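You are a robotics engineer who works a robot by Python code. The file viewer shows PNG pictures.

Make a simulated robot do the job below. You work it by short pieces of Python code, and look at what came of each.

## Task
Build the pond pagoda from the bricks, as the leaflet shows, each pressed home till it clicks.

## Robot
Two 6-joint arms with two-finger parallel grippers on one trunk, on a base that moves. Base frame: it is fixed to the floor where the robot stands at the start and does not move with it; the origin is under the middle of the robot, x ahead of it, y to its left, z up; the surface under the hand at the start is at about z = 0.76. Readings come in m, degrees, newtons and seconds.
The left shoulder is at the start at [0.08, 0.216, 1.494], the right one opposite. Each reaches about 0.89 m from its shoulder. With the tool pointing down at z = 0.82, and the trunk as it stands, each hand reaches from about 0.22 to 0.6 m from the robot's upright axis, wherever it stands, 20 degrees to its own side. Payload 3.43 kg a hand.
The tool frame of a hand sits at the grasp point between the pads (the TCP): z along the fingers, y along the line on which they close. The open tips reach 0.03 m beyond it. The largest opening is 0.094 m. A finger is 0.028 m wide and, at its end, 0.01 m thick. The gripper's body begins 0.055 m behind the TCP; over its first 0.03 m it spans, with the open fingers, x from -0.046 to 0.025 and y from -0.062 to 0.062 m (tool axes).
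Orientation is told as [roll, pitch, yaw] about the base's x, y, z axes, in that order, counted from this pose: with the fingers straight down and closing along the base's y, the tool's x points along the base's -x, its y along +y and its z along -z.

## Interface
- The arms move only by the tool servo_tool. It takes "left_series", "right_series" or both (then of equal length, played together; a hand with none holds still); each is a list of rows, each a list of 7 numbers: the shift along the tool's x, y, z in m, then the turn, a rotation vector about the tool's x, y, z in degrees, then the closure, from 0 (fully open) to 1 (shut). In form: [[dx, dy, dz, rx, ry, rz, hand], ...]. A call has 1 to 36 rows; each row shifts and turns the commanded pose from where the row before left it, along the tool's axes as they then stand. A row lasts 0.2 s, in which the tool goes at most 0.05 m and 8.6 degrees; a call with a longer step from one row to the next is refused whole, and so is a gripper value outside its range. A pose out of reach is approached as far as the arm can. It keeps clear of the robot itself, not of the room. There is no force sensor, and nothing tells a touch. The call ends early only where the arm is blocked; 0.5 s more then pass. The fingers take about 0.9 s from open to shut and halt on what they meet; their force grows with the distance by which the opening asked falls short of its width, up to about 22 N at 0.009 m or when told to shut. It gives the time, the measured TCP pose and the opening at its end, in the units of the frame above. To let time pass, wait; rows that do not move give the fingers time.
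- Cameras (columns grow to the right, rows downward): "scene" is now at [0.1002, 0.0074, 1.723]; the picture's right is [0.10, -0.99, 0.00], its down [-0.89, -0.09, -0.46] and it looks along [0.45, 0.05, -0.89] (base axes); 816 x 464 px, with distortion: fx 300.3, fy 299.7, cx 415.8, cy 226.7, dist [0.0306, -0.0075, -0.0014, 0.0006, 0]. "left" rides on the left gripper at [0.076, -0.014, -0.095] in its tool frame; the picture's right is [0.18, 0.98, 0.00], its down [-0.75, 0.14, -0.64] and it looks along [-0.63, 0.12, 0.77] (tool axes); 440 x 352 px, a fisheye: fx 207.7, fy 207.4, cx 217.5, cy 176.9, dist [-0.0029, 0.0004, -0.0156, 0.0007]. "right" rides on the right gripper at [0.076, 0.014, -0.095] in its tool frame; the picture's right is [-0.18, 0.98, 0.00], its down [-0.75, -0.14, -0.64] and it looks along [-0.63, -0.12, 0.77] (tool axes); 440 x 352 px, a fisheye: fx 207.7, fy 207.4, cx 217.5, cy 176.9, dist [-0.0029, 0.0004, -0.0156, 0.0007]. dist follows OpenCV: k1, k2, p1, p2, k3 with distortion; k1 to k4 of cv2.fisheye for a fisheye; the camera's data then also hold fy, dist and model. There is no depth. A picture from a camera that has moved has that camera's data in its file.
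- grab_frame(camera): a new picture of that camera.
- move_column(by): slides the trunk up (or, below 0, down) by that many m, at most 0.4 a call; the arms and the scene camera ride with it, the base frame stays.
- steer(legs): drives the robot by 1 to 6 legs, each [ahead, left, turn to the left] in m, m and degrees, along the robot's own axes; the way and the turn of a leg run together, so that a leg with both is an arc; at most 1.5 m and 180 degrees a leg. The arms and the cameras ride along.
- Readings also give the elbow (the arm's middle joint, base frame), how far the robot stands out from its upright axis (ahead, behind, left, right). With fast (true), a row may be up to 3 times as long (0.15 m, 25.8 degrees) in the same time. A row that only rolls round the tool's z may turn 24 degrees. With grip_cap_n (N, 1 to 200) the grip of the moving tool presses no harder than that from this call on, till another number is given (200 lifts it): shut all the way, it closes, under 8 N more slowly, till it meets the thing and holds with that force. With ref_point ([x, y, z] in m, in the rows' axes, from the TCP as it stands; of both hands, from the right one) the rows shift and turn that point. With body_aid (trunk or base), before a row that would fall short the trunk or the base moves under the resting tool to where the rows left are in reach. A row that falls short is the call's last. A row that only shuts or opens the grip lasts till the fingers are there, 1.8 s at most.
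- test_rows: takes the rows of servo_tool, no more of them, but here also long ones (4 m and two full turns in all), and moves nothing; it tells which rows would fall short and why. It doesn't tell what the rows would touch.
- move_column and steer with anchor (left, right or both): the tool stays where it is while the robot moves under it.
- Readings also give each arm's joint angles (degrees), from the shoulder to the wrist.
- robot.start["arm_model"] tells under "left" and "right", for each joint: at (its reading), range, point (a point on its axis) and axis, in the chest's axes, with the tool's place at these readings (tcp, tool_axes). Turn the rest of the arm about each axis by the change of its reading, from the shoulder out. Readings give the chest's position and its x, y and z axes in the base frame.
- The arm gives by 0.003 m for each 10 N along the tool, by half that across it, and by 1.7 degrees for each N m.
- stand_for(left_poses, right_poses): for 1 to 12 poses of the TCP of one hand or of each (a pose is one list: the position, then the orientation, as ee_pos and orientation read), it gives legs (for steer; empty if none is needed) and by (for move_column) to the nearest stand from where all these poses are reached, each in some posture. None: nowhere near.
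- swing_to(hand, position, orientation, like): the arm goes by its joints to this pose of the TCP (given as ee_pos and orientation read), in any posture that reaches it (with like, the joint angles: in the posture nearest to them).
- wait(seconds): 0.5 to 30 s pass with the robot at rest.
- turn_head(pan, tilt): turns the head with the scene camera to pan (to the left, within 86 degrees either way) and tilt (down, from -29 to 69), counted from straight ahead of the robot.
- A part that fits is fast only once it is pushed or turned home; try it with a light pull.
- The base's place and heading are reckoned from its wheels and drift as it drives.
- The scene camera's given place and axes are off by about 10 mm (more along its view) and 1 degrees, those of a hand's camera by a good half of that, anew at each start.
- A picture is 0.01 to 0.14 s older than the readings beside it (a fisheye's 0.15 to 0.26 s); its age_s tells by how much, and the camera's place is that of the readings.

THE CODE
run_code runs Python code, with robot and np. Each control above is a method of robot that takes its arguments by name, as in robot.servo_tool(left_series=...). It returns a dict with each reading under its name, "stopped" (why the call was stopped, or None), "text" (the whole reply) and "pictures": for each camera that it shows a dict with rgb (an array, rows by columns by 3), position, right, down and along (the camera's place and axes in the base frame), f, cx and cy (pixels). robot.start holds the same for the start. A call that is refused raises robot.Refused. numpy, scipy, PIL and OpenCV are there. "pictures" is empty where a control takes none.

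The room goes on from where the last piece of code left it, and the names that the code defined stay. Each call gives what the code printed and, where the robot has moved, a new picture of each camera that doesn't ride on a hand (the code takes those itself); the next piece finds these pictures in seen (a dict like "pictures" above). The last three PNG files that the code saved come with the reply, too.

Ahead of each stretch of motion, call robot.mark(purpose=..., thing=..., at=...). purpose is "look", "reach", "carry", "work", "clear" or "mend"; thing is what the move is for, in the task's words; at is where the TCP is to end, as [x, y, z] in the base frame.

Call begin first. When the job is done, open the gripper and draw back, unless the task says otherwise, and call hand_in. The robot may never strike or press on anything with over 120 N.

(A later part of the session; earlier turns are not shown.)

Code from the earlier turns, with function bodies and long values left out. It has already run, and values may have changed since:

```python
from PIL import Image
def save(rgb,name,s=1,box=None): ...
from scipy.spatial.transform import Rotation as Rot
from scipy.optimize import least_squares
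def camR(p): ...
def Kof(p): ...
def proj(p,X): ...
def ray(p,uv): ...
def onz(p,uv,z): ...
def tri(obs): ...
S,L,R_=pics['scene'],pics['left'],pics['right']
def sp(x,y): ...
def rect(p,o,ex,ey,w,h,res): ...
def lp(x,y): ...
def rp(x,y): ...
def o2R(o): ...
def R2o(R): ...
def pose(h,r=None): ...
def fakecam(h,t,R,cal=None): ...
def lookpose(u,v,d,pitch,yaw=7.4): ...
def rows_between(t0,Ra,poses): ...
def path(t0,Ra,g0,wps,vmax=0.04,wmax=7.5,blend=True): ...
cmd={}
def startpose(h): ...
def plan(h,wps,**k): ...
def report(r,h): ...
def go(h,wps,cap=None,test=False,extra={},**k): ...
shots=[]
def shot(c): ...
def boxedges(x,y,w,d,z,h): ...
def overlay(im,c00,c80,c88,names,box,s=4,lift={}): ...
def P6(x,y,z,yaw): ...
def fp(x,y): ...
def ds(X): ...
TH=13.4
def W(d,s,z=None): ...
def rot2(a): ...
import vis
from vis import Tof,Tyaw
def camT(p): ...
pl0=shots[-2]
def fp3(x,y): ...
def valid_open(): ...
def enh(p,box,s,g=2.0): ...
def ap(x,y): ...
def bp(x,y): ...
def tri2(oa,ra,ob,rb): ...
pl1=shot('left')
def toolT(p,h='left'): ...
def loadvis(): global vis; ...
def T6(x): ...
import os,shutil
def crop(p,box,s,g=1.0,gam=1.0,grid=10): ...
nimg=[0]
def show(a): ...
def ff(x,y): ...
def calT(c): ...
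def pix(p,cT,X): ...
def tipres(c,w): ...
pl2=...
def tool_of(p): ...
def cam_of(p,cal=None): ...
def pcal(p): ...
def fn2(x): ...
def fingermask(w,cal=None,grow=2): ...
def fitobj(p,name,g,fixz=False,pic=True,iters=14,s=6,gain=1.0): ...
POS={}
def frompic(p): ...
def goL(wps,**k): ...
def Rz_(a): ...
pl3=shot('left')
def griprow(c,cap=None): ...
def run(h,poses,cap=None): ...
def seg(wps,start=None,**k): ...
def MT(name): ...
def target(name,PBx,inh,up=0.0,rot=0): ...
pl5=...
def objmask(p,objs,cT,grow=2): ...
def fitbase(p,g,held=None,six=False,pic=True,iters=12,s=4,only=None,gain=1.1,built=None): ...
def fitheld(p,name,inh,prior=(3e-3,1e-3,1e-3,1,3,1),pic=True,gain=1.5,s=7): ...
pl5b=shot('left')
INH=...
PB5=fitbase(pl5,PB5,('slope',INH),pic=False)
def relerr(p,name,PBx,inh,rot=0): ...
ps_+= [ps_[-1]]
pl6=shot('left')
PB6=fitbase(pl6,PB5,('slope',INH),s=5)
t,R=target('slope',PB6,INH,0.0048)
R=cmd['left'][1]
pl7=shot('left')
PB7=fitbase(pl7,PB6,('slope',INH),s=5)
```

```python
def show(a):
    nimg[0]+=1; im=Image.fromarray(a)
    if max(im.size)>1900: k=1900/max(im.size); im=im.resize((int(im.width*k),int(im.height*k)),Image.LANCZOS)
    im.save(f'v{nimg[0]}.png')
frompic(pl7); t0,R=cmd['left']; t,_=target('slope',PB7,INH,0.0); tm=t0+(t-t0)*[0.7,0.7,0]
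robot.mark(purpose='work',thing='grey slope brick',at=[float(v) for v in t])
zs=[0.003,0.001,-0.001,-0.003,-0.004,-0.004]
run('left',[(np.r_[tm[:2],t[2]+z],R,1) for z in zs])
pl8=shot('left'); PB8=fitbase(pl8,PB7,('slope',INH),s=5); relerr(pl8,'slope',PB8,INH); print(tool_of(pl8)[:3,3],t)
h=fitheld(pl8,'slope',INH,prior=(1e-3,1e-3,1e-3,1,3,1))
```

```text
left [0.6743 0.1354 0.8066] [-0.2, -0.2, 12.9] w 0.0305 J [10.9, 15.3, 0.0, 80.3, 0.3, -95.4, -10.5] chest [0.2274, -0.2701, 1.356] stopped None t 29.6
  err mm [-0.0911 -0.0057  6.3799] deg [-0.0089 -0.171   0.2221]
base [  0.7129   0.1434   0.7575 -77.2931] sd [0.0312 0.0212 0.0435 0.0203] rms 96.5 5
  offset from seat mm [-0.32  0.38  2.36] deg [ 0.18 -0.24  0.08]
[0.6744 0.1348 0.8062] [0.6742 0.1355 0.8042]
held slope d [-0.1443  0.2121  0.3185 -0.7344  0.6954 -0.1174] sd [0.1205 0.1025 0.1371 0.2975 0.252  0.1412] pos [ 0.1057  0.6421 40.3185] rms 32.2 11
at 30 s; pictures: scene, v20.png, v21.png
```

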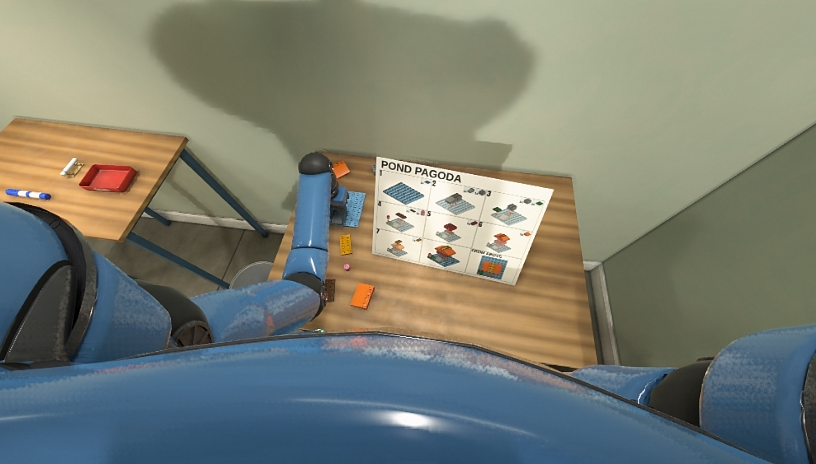

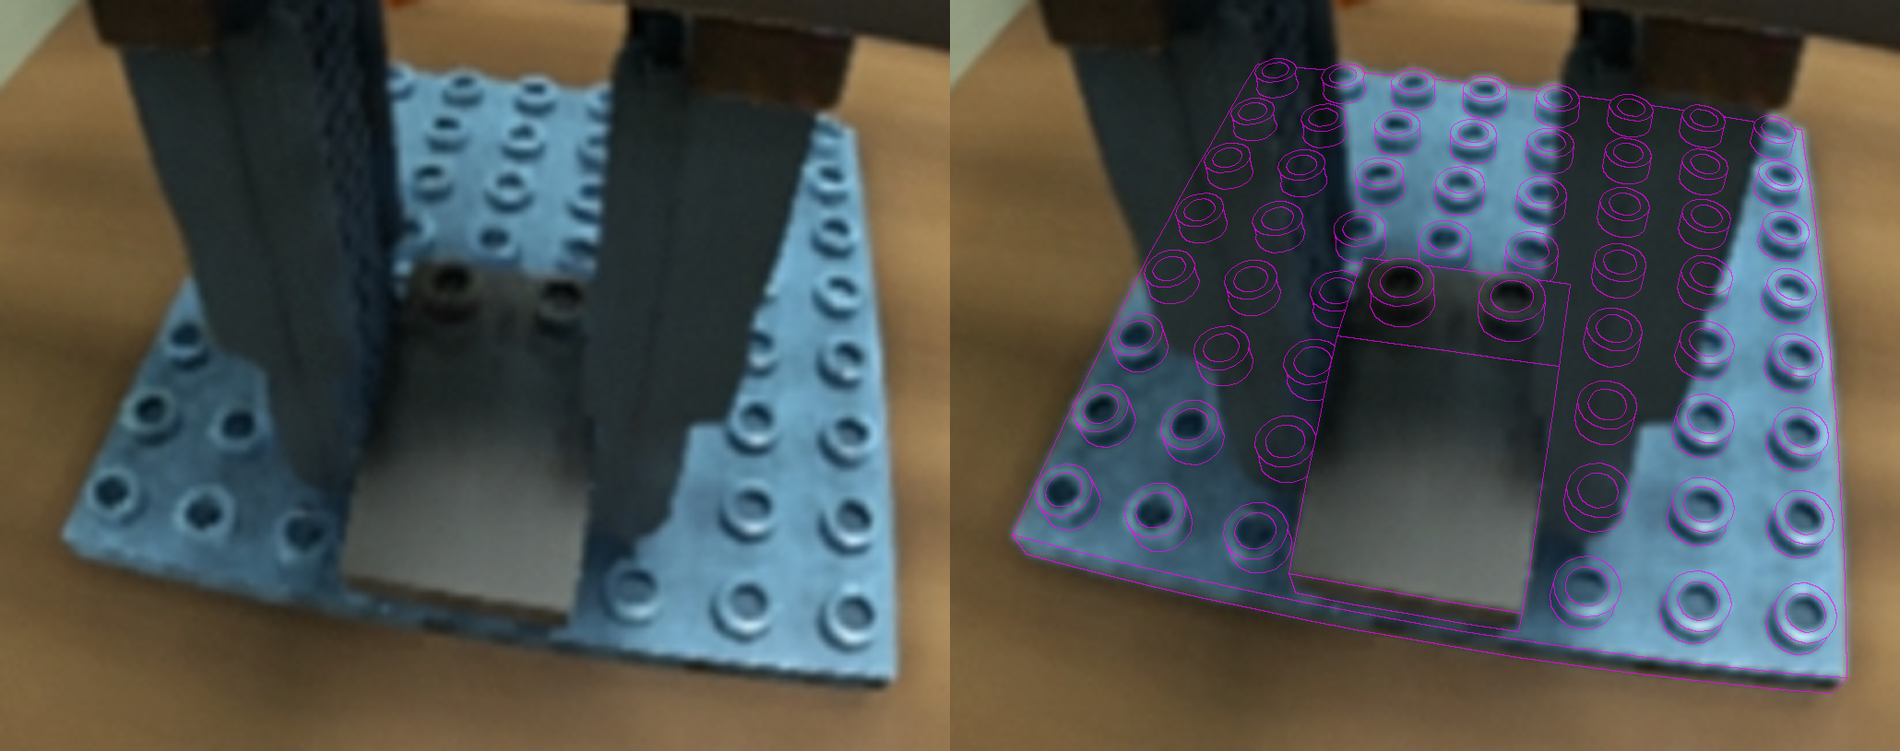

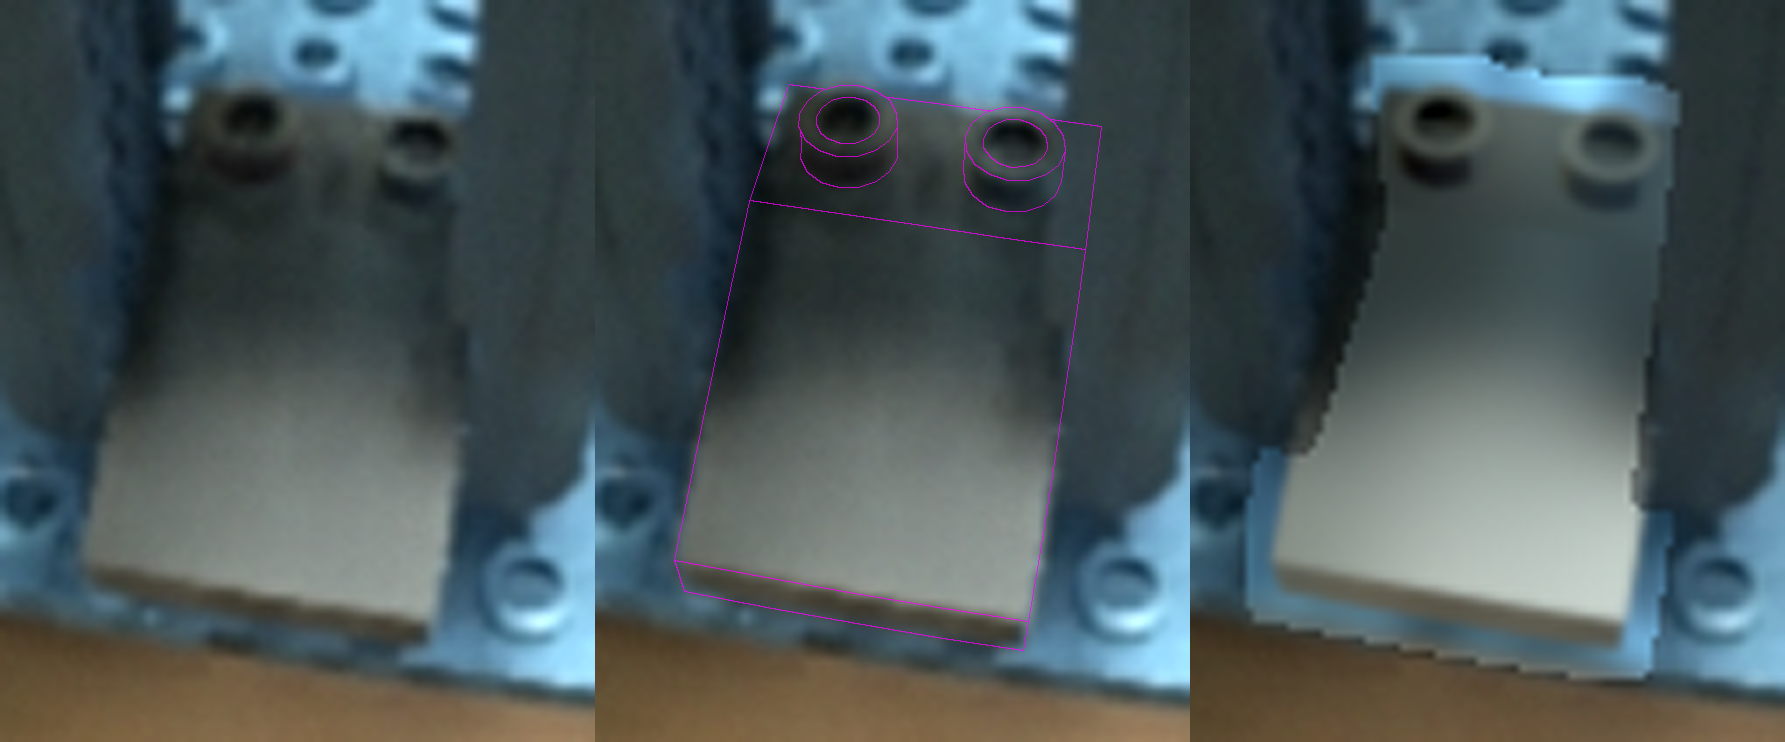

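```python
t0,R=cmd['left']
run('left',[(t0-[0,0,z],R,1) for z in (0.002,0.004,0.005,0.005)])
pl9=shot('left'); PB9=fitbase(pl9,PB8,('slope',INH),pic=False); relerr(pl9,'slope',PB9,INH); print(tool_of(pl9)[:3,3],t)
h=fitheld(pl9,'slope',INH,prior=(1e-3,1e-3,1e-3,1,3,1),pic=False)
show(np.hstack([crop(p,(170,145,270,250),9,1.6,0.8) for p in (pl8,pl9)]))
```

```text
left [0.6747 0.1353 0.8039] [-0.2, -0.1, 12.9] w 0.0305 J [10.9, 15.5, 0.0, 79.3, 0.3, -95.0, -10.5] chest [0.2263, -0.2718, 1.3567] stopped None t 30.5
  err mm [ 0.3089 -0.1057  8.6799] deg [-0.031  -0.0734  0.2221]
base [  0.7135   0.1431   0.7574 -77.3116] sd [0.0307 0.0208 0.0428 0.0196] rms 99.5 6
  offset from seat mm [-0.28  0.44 -0.39] deg [ 0.04 -0.26  0.07]
[0.6751 0.1345 0.8034] [0.6742 0.1355 0.8042]
held slope d [ 0.1862  0.0299  0.1795 -0.3     1.7433  0.1616] sd [0.0988 0.0786 0.1196 0.2499 0.2164 0.1165] pos [ 0.4362  0.4599 40.1795] rms 28.4 11
at 31 s; pictures: scene, v22.png
```

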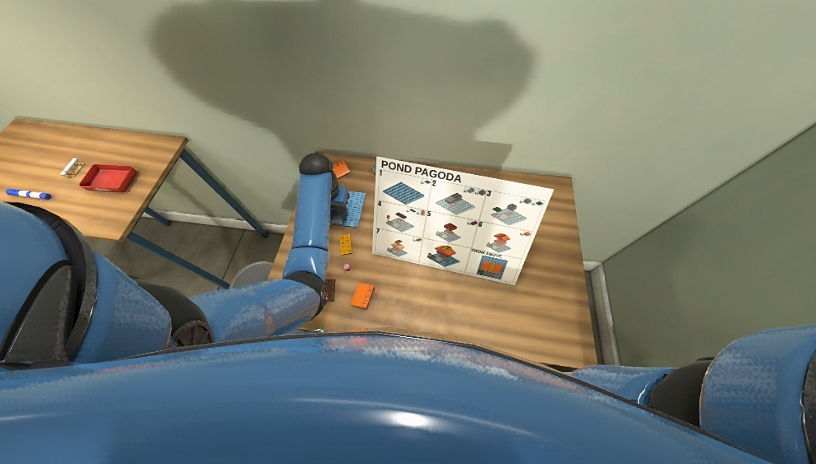

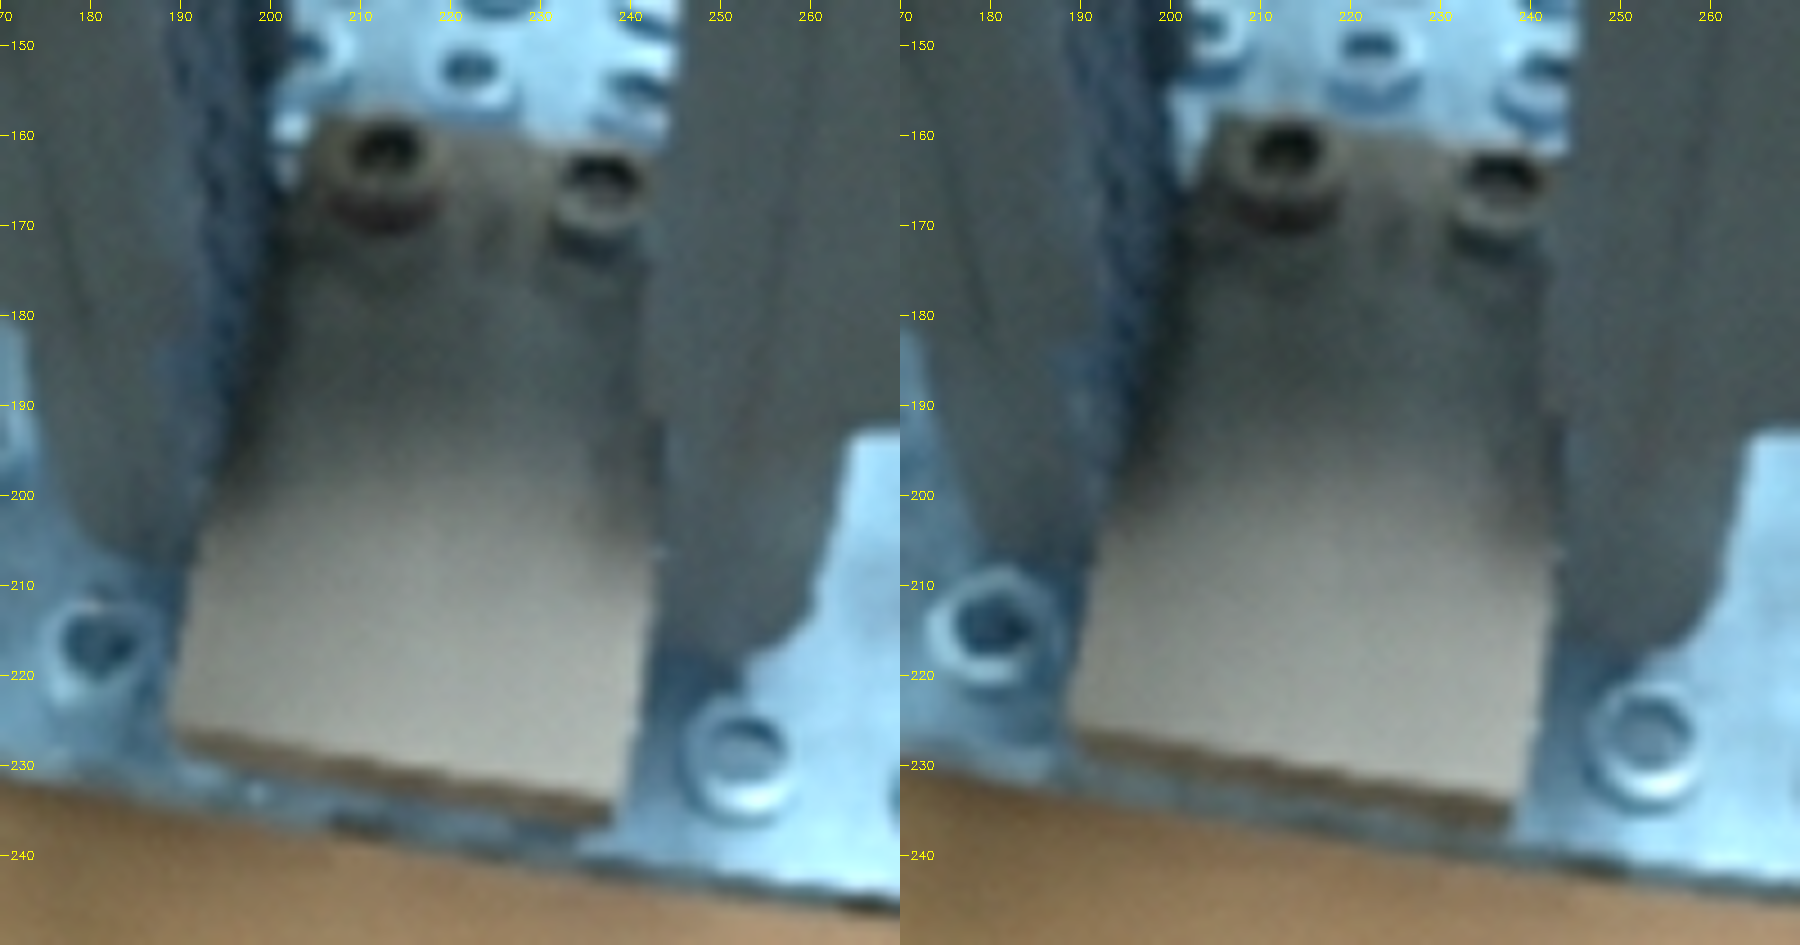

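```python
t0,R=cmd['left']
run('left',[(t0-[0,0,z],R,1) for z in (0.002,0.002)])
p=shot('left'); PBx=fitbase(p,PB9,('slope',INH),pic=False); relerr(p,'slope',PBx,INH)
t0,R=cmd['left']
run('left',[(t0+[0,0,z],R,1) for z in (0.005,0.010,0.0128,0.0128)])
pl10=shot('left'); PB10=fitbase(pl10,PBx,('slope',INH),pic=False,six=True); relerr(pl10,'slope',PB10[:4],INH); print(tool_of(pl10)[:3,3])
h=fitheld(pl10,'slope',INH,prior=(1e-3,1e-3,1e-3,1,3,1),pic=False)
show(np.hstack([crop(p,(170,145,270,250),9,1.6,0.8) for p in (p,pl10)]))
```

```text
left [0.6748 0.1352 0.8036] [-0.2, -0.1, 12.7] w 0.0305 J [10.9, 15.5, 0.0, 79.2, 0.3, -94.8, -10.5] chest [0.2258, -0.2721, 1.3567] stopped None t 31.0
  err mm [ 0.4089 -0.2057 10.3799] deg [-0.0311 -0.0734  0.0221]
base [  0.7135   0.143    0.7575 -77.4094] sd [0.0315 0.0223 0.0422 0.0206] rms 96.3 2
  offset from seat mm [-0.27  0.56 -0.79] deg [ 0.09 -0.23  0.04]
left [0.6741 0.1357 0.8074] [-0.2, 0.0, 12.7] w 0.0305 J [10.9, 15.1, 0.0, 80.8, 0.2, -95.9, -10.6] chest [0.2295, -0.2697, 1.3559] stopped None t 32.0
  err mm [-0.2911  0.2943  1.3799] deg [-0.0531  0.0242  0.0222]
base [  0.7125   0.1441   0.7613 -77.4332   0.1278  -0.2097] sd [0.0346 0.0222 0.0414 0.0273 0.0386 0.0573] rms 93.0 11
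  offset from seat mm [-0.2   0.48 -0.84] deg [ 0.03 -0.18  0.06]
[0.6742 0.1355 0.8069]
held slope d [ 0.091  -0.1097  0.2374  0.5736  1.7578  0.5483] sd [0.1222 0.0722 0.1412 0.3255 0.2365 0.1686] pos [ 0.341   0.3203 40.2374] rms 28.9 11
at 32 s; pictures: scene, v23.png
```

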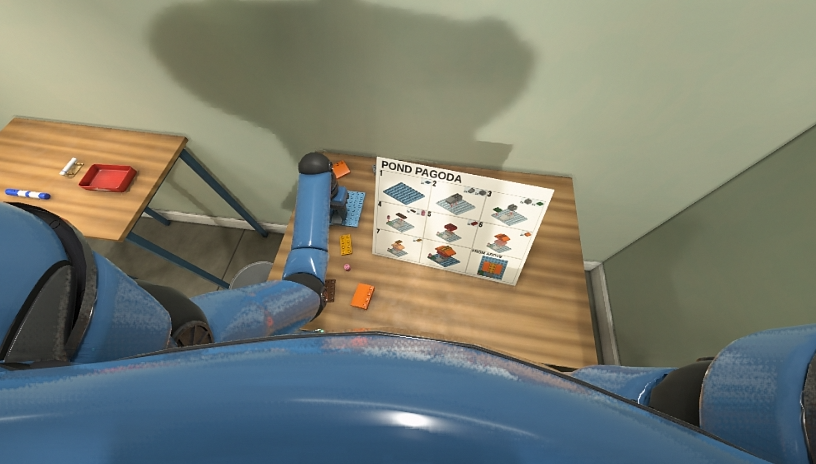

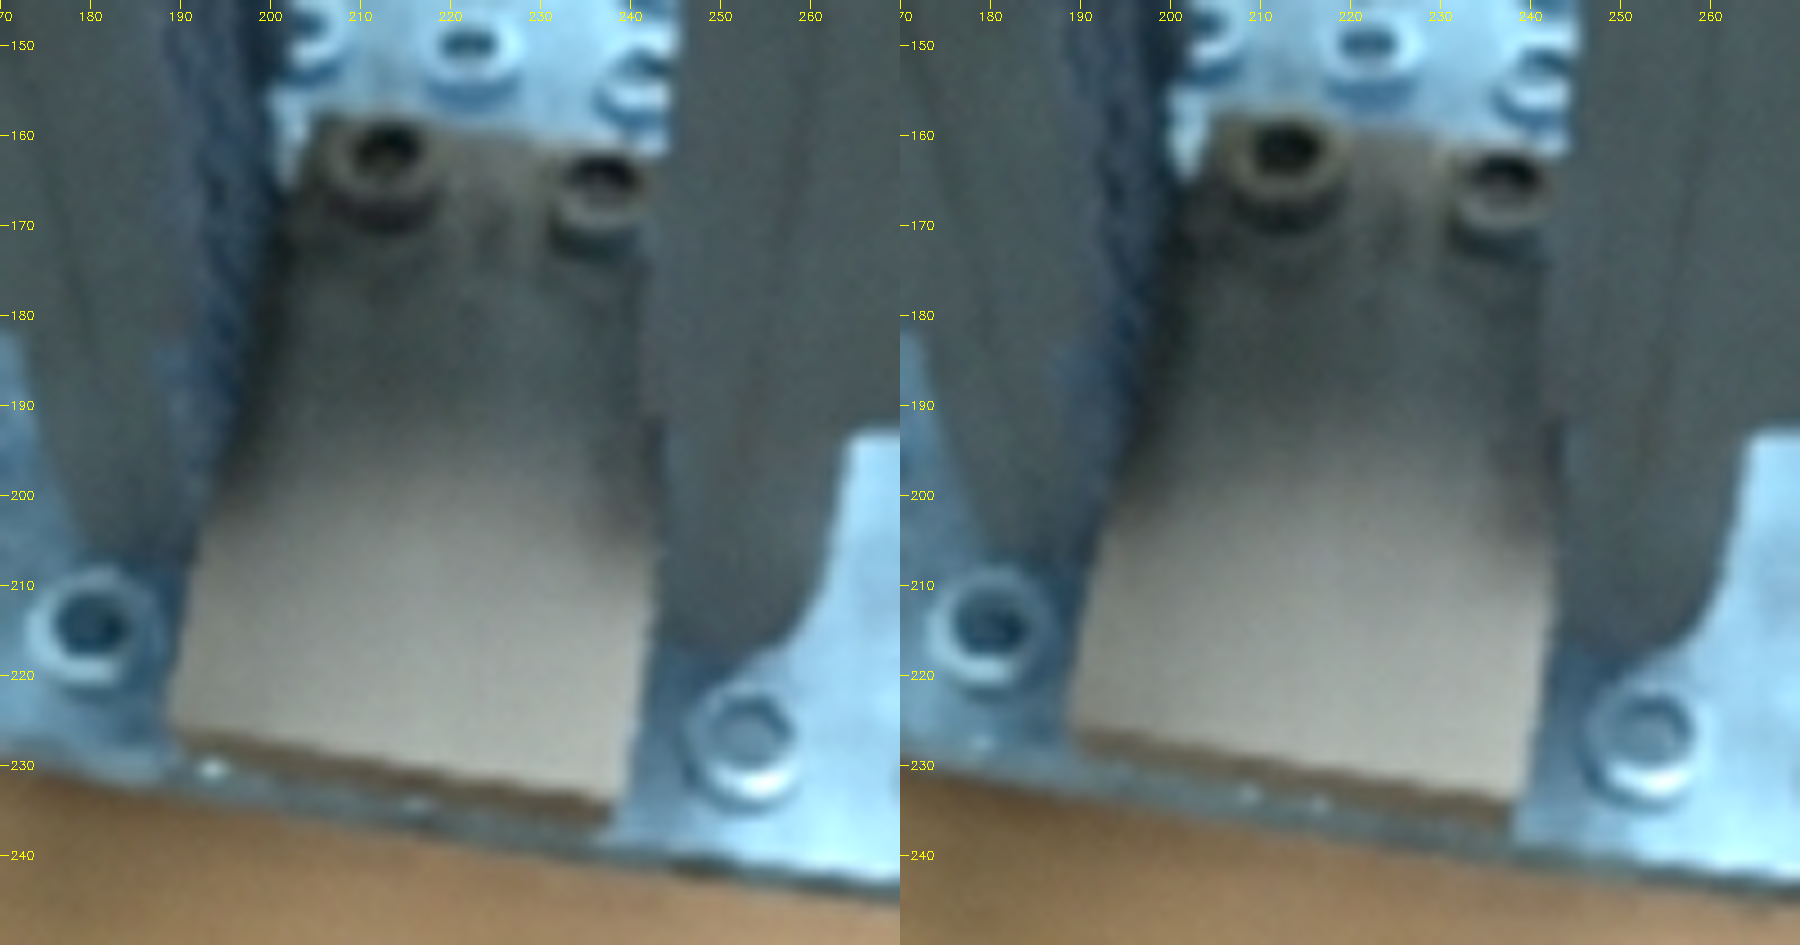

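```python
ZT=0.7573
q0,q1=pcal(pl0),pcal(pl1)
def guess2(q,uvs,z):
    c=onz(q,[ff(*u) for u in uvs],z); return c
for nm,q_,uv,z in (('g',q1,[(820/3,417/3),(868/3,409/3),(891/3,447/3),(838/3,455/3)],ZT+.0192),('gh',q1,[(1085/3,463/3),(1114/3,450/3),(1139/3,479/3),(1109/3,493/3)],ZT+.0192),('or1',q1,[(590/3,496/3),(689/3,452/3)],ZT),('red2',q0,[(893/3,681/3),(984/3,673/3)],ZT)):
    c=guess2(q_,uv,z); d=c[1]-c[0]; print(nm,c.mean(0),np.degrees(np.arctan2(d[1],d[0])),np.linalg.norm(d))
    a=np.degrees(np.arctan2(d[1],d[0])); m=c.mean(0)[:2]
    if nm in('g','gh'):
        POS[nm]=fitobj(pl1,'g1',[*m,ZT,a],fixz=True,pic=(nm=='gh'),s=10); fitobj(pl0,'g1',POS[nm],fixz=True,pic=False)
    elif nm=='or1': POS[nm]=fitobj(pl1,'orL',[*(m+rot2(a)@[0,0.024]),ZT,a],fixz=True,pic=False)
    else: POS['red2']=fitobj(pl0,'redL',[*(m+rot2(a)@[0,0.016]),ZT,a+90],fixz=True,pic=True,s=10)
POS['yel']=fitobj(pl0,'yel',[0.595,0.078,ZT,28-90],fixz=True,pic=False)
for k,v in POS.items(): print(k,v,ds(v)[0],(v[3]-TH))
show(crop(pl5,(0,0,440,352),3,grid=20))
```

```text
g [0.8913 0.0963 0.7765] -51.696302290664775 0.03228697742894267
g1 [  0.8908   0.0942   0.7573 -54.2961] sd [0.1432 0.1174 0.01   0.608 ] rms 11.0 12
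g1 [  0.892    0.093    0.7573 -55.3477] sd [0.198  0.1733 0.01   0.7923] rms 8.2 13
gh [ 0.9356 -0.074   0.7765] -45.27963749393028 0.03719619146021948
g1 [  0.933   -0.074    0.7573 -40.5923] sd [0.3292 0.3448 0.01   1.0805] rms 11.8 10
g1 [  0.9342  -0.0758   0.7573 -42.4863] sd [0.3706 0.3978 0.01   1.4219] rms 7.9 8
or1 [0.8313 0.2007 0.7573] -35.14962332032724 0.06330206959545051
orL [  0.8446   0.2226   0.7573 -35.8259] sd [0.1036 0.0797 0.01   0.2223] rms 15.8 8
red2 [ 0.8536 -0.0174  0.7573] -66.83009115647705 0.0745898439221189
redL [ 0.8636 -0.0086  0.7573 19.6652] sd [0.1506 0.2014 0.01   0.3748] rms 8.5 12
yel [  0.5986   0.0734   0.7573 -59.8299] sd [0.103  0.0905 0.01   0.2601] rms 16.3 13
slope [  0.5161  -0.246    0.7578 -78.4119] [0.1075 0.4944] -91.8118911669412
or2 [  0.4733  -0.0392   0.758  183.3381] [0.1137 0.2832] 169.93809077351736
brown [ 0.4563  0.0567  0.758  23.5157] [0.1194 0.186 ] 10.115736237429397
red [ 0.4279  0.1429  0.758  37.7711] [0.1118 0.0956] 24.371130218061978
green [  0.5246   0.1501   0.758  -57.2019] [0.2076 0.111 ] -70.60192886529296
pink [0.5328 0.0353 0.758  0.    ] [0.1889 0.2246] -13.399999616996256
g [  0.8908   0.0942   0.7573 -54.2961] [0.5508 0.2503] -67.69611764296293
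gh [  0.933   -0.074    0.7573 -40.5923] [0.5528 0.4237] -53.99229806946703
or1 [  0.8446   0.2226   0.7573 -35.8259] [0.5356 0.1146] -49.22593682612946
red2 [ 0.8636 -0.0086  0.7573 19.6652] [0.5005 0.3439] 6.265195678289617
yel [  0.5986   0.0734   0.7573 -59.8299] [0.2617 0.2028] -73.22988377524955
at 32 s; pictures: v24.png, v25.png, v26.png
```

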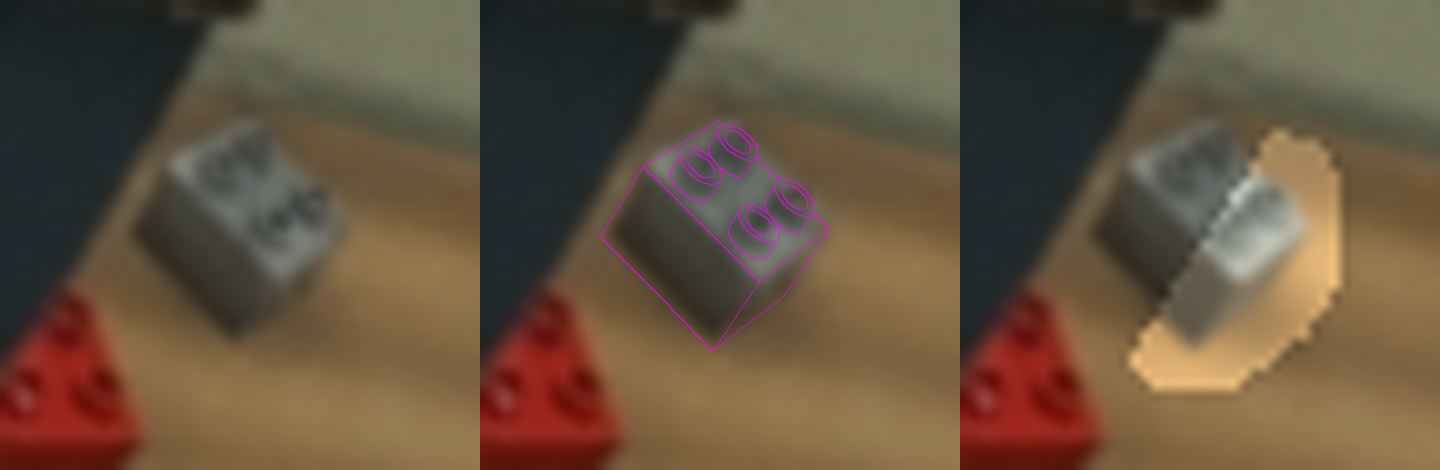

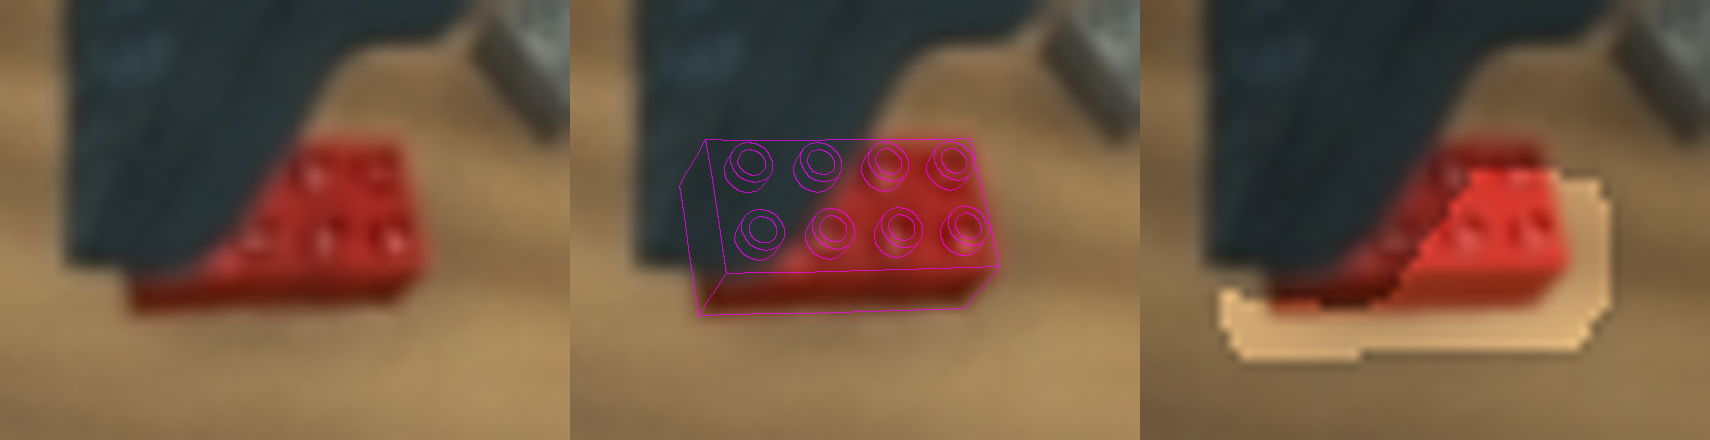

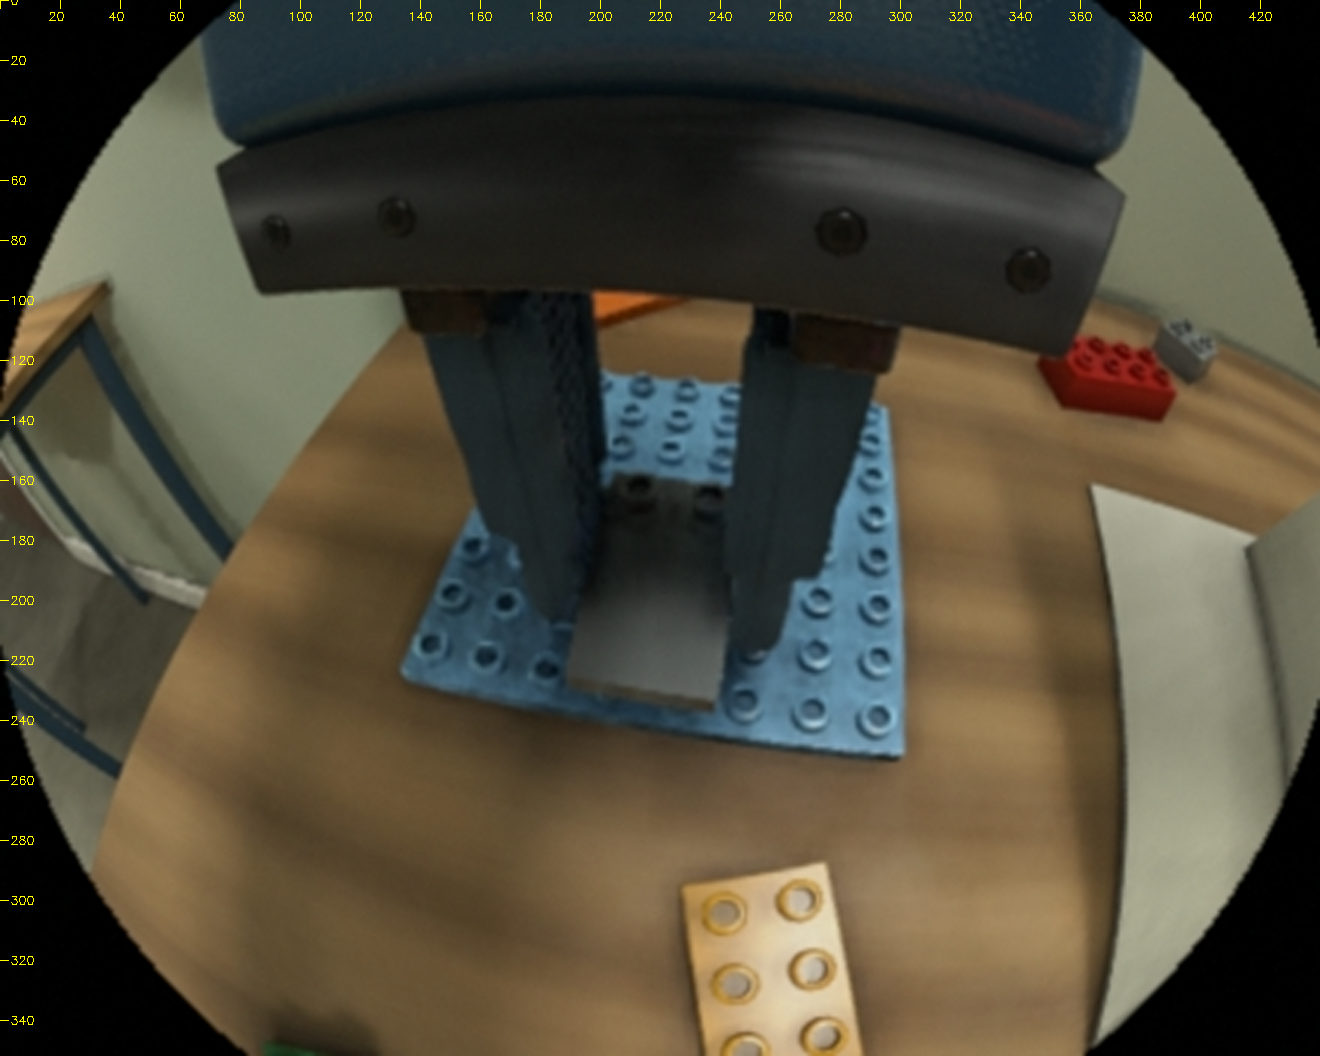

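```python
q2,q3,q5=pcal(pl2),pcal(pl3),pcal(pl5)
BL=onz(q0,[fp3(836,1030)],ZT)[0]; print('BL',BL,ds(BL))
e=onz(q3,[fp3(528,383),fp3(825,433),fp3(1184,519)],ZT); print('bottom edge',e,ds(e))
e=onz(q1,[fp3(497,361),fp3(800,385),fp3(1290,497)],ZT); print('far edge',e,ds(e))
e=onz(q0,[fp3(533,494),fp3(830,532),fp3(1110,570)],ZT); print('far edge',ds(e))
e=onz(q3,[fp3(330,975),fp3(590,1053)],ZT); print('near edge',ds(e))
# leaflet's left edge: planes from two pictures
def plane(q,u1,u2): r=ray(q,[u1,u2]); n=np.cross(r[0],r[1]); return n/np.linalg.norm(n),q['position']
n0,c0=plane(q0,fp3(836,1030),fp3(1128,551)); n1,c1=plane(q1,fp3(922,1050),fp3(1318,440))
rTL=ray(q0,[fp3(1128,551)])[0]
for Ln in (0.297,0.30,0.305):
    f=least_squares(lambda t:np.linalg.norm(q0['position']+rTL*t[0]-BL)-Ln,[0.25]); X=q0['position']+rTL*f.x[0]; print(Ln,X,ds(X))
# scene camera, shifted so that it agrees on table-level things
ps=shot('scene')
pts=np.array([POS['or1'][:3]+[0,0,.012],POS['green'][:3]+[0,0,.006],POS['red'][:3]+[0,0,.019],POS['yel'][:3]+[0,0,.006],POS['or2'][:3]+[0,0,.014],BL])
print(proj(ps,pts)); save(ps['rgb'],'s3.png',5,(260,130,600,340))
```

```text
BL [ 0.6007 -0.0157  0.7573] [[0.2431 0.2899]]
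bottom edge [[ 0.6117 -0.1497  0.7573]
 [ 0.6266 -0.2665  0.7573]
 [ 0.6486 -0.429   0.7573]] [[0.2228 0.4229]
 [0.2102 0.54  ]
 [0.1939 0.7031]]
far edge [[ 0.8947  0.3406  0.7573]
 [ 0.9455  0.139   0.7573]
 [ 1.0404 -0.318   0.7573]] [[0.6116 0.0115]
 [0.6144 0.2193]
 [0.6008 0.6859]]
far edge [[0.614  0.0146]
 [0.6119 0.2656]
 [0.6094 0.5398]]
near edge [[0.0067 0.4307]
 [0.008  0.4954]]
0.297 [ 0.7935 -0.0276  0.9835] [[0.428  0.3462]]
0.3 [ 0.7677 -0.0102  1.0064] [[0.4068 0.3233]]
0.305 [0.7486 0.0026 1.0234] [[0.3913 0.3064]]
[[342.639  171.6165]
 [315.1252 261.4595]
 [298.1999 291.6972]
 [350.3354 248.2383]
 [366.4247 299.7719]
 [378.1786 258.085 ]]
at 32 s; pictures: s3.png
```

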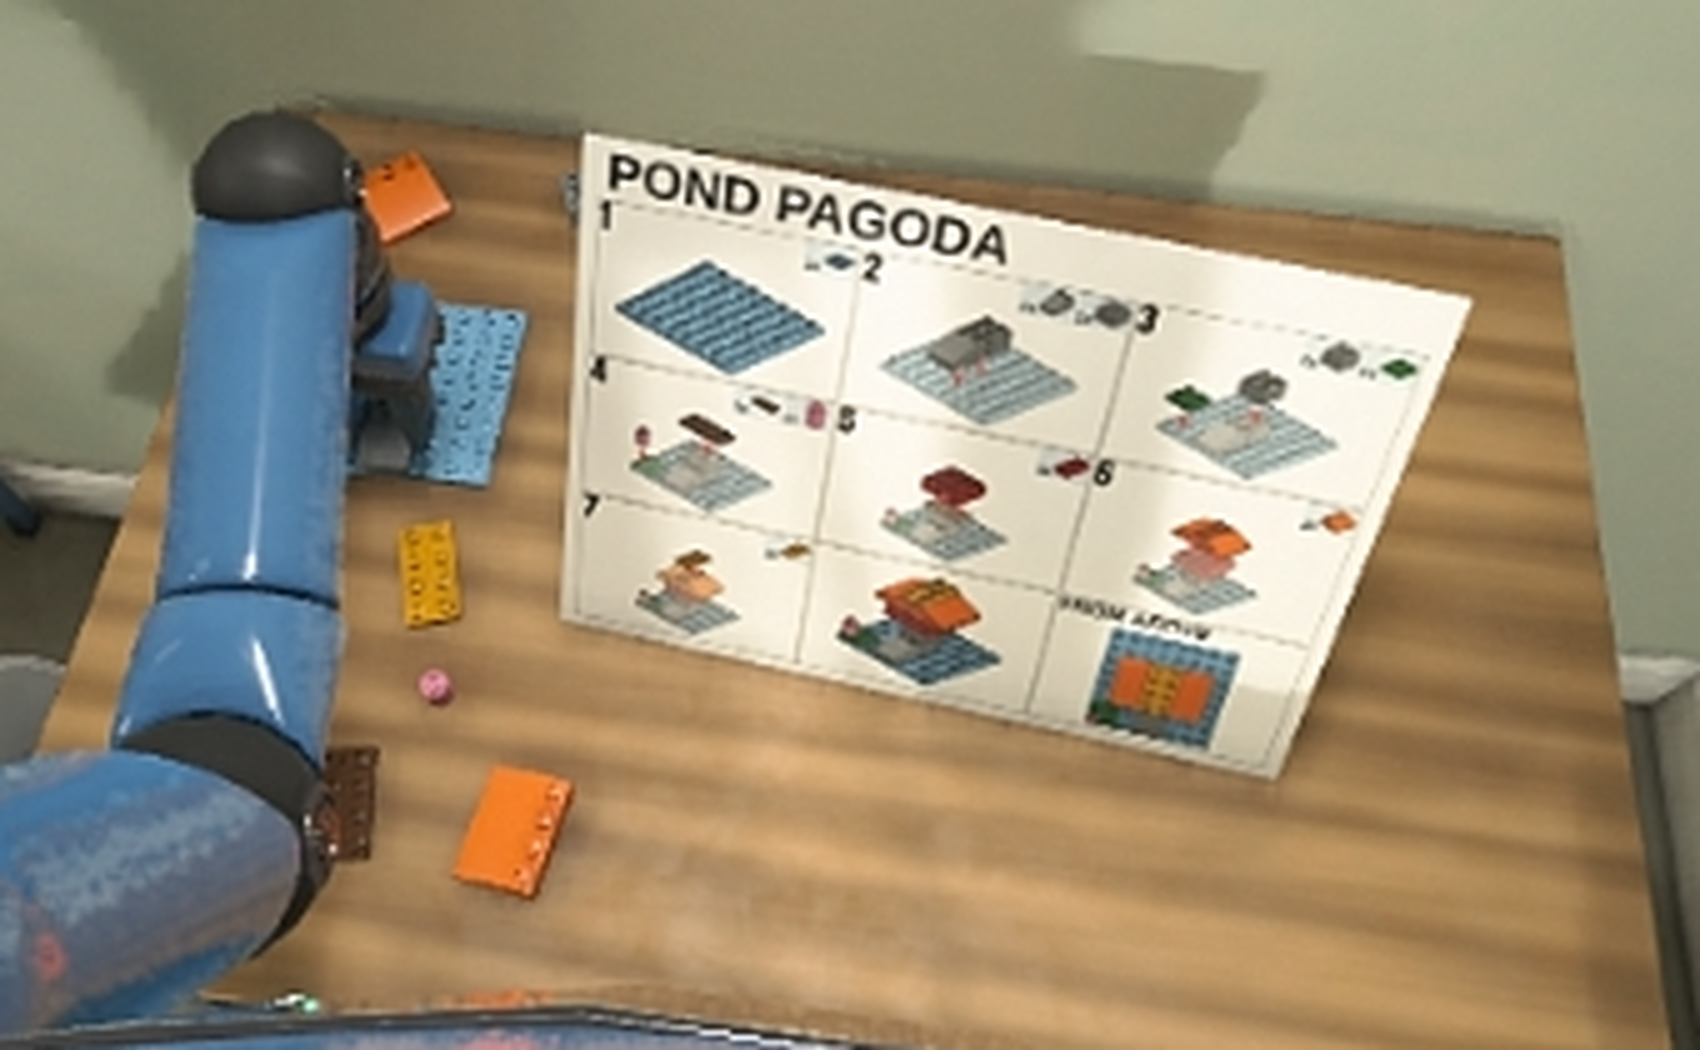

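```python
sc=[p for p in shots if p['cam']=='scene']; print(len(sc))
def cr(p,box,s): return np.array(Image.fromarray(p['rgb']).crop(box).resize(((box[2]-box[0])*s,(box[3]-box[1])*s),Image.BICUBIC))
a=cr(sc[0],(250,215,340,285),10); b=cr(S,(290,135,380,205),10); show(np.hstack([a,b]))
a=cr(S,(435,185,525,255),10); b=cr(ps,(290,145,380,215),10); show(np.hstack([a,b]))
```

```text
3
at 32 s; pictures: v27.png, v28.png
```

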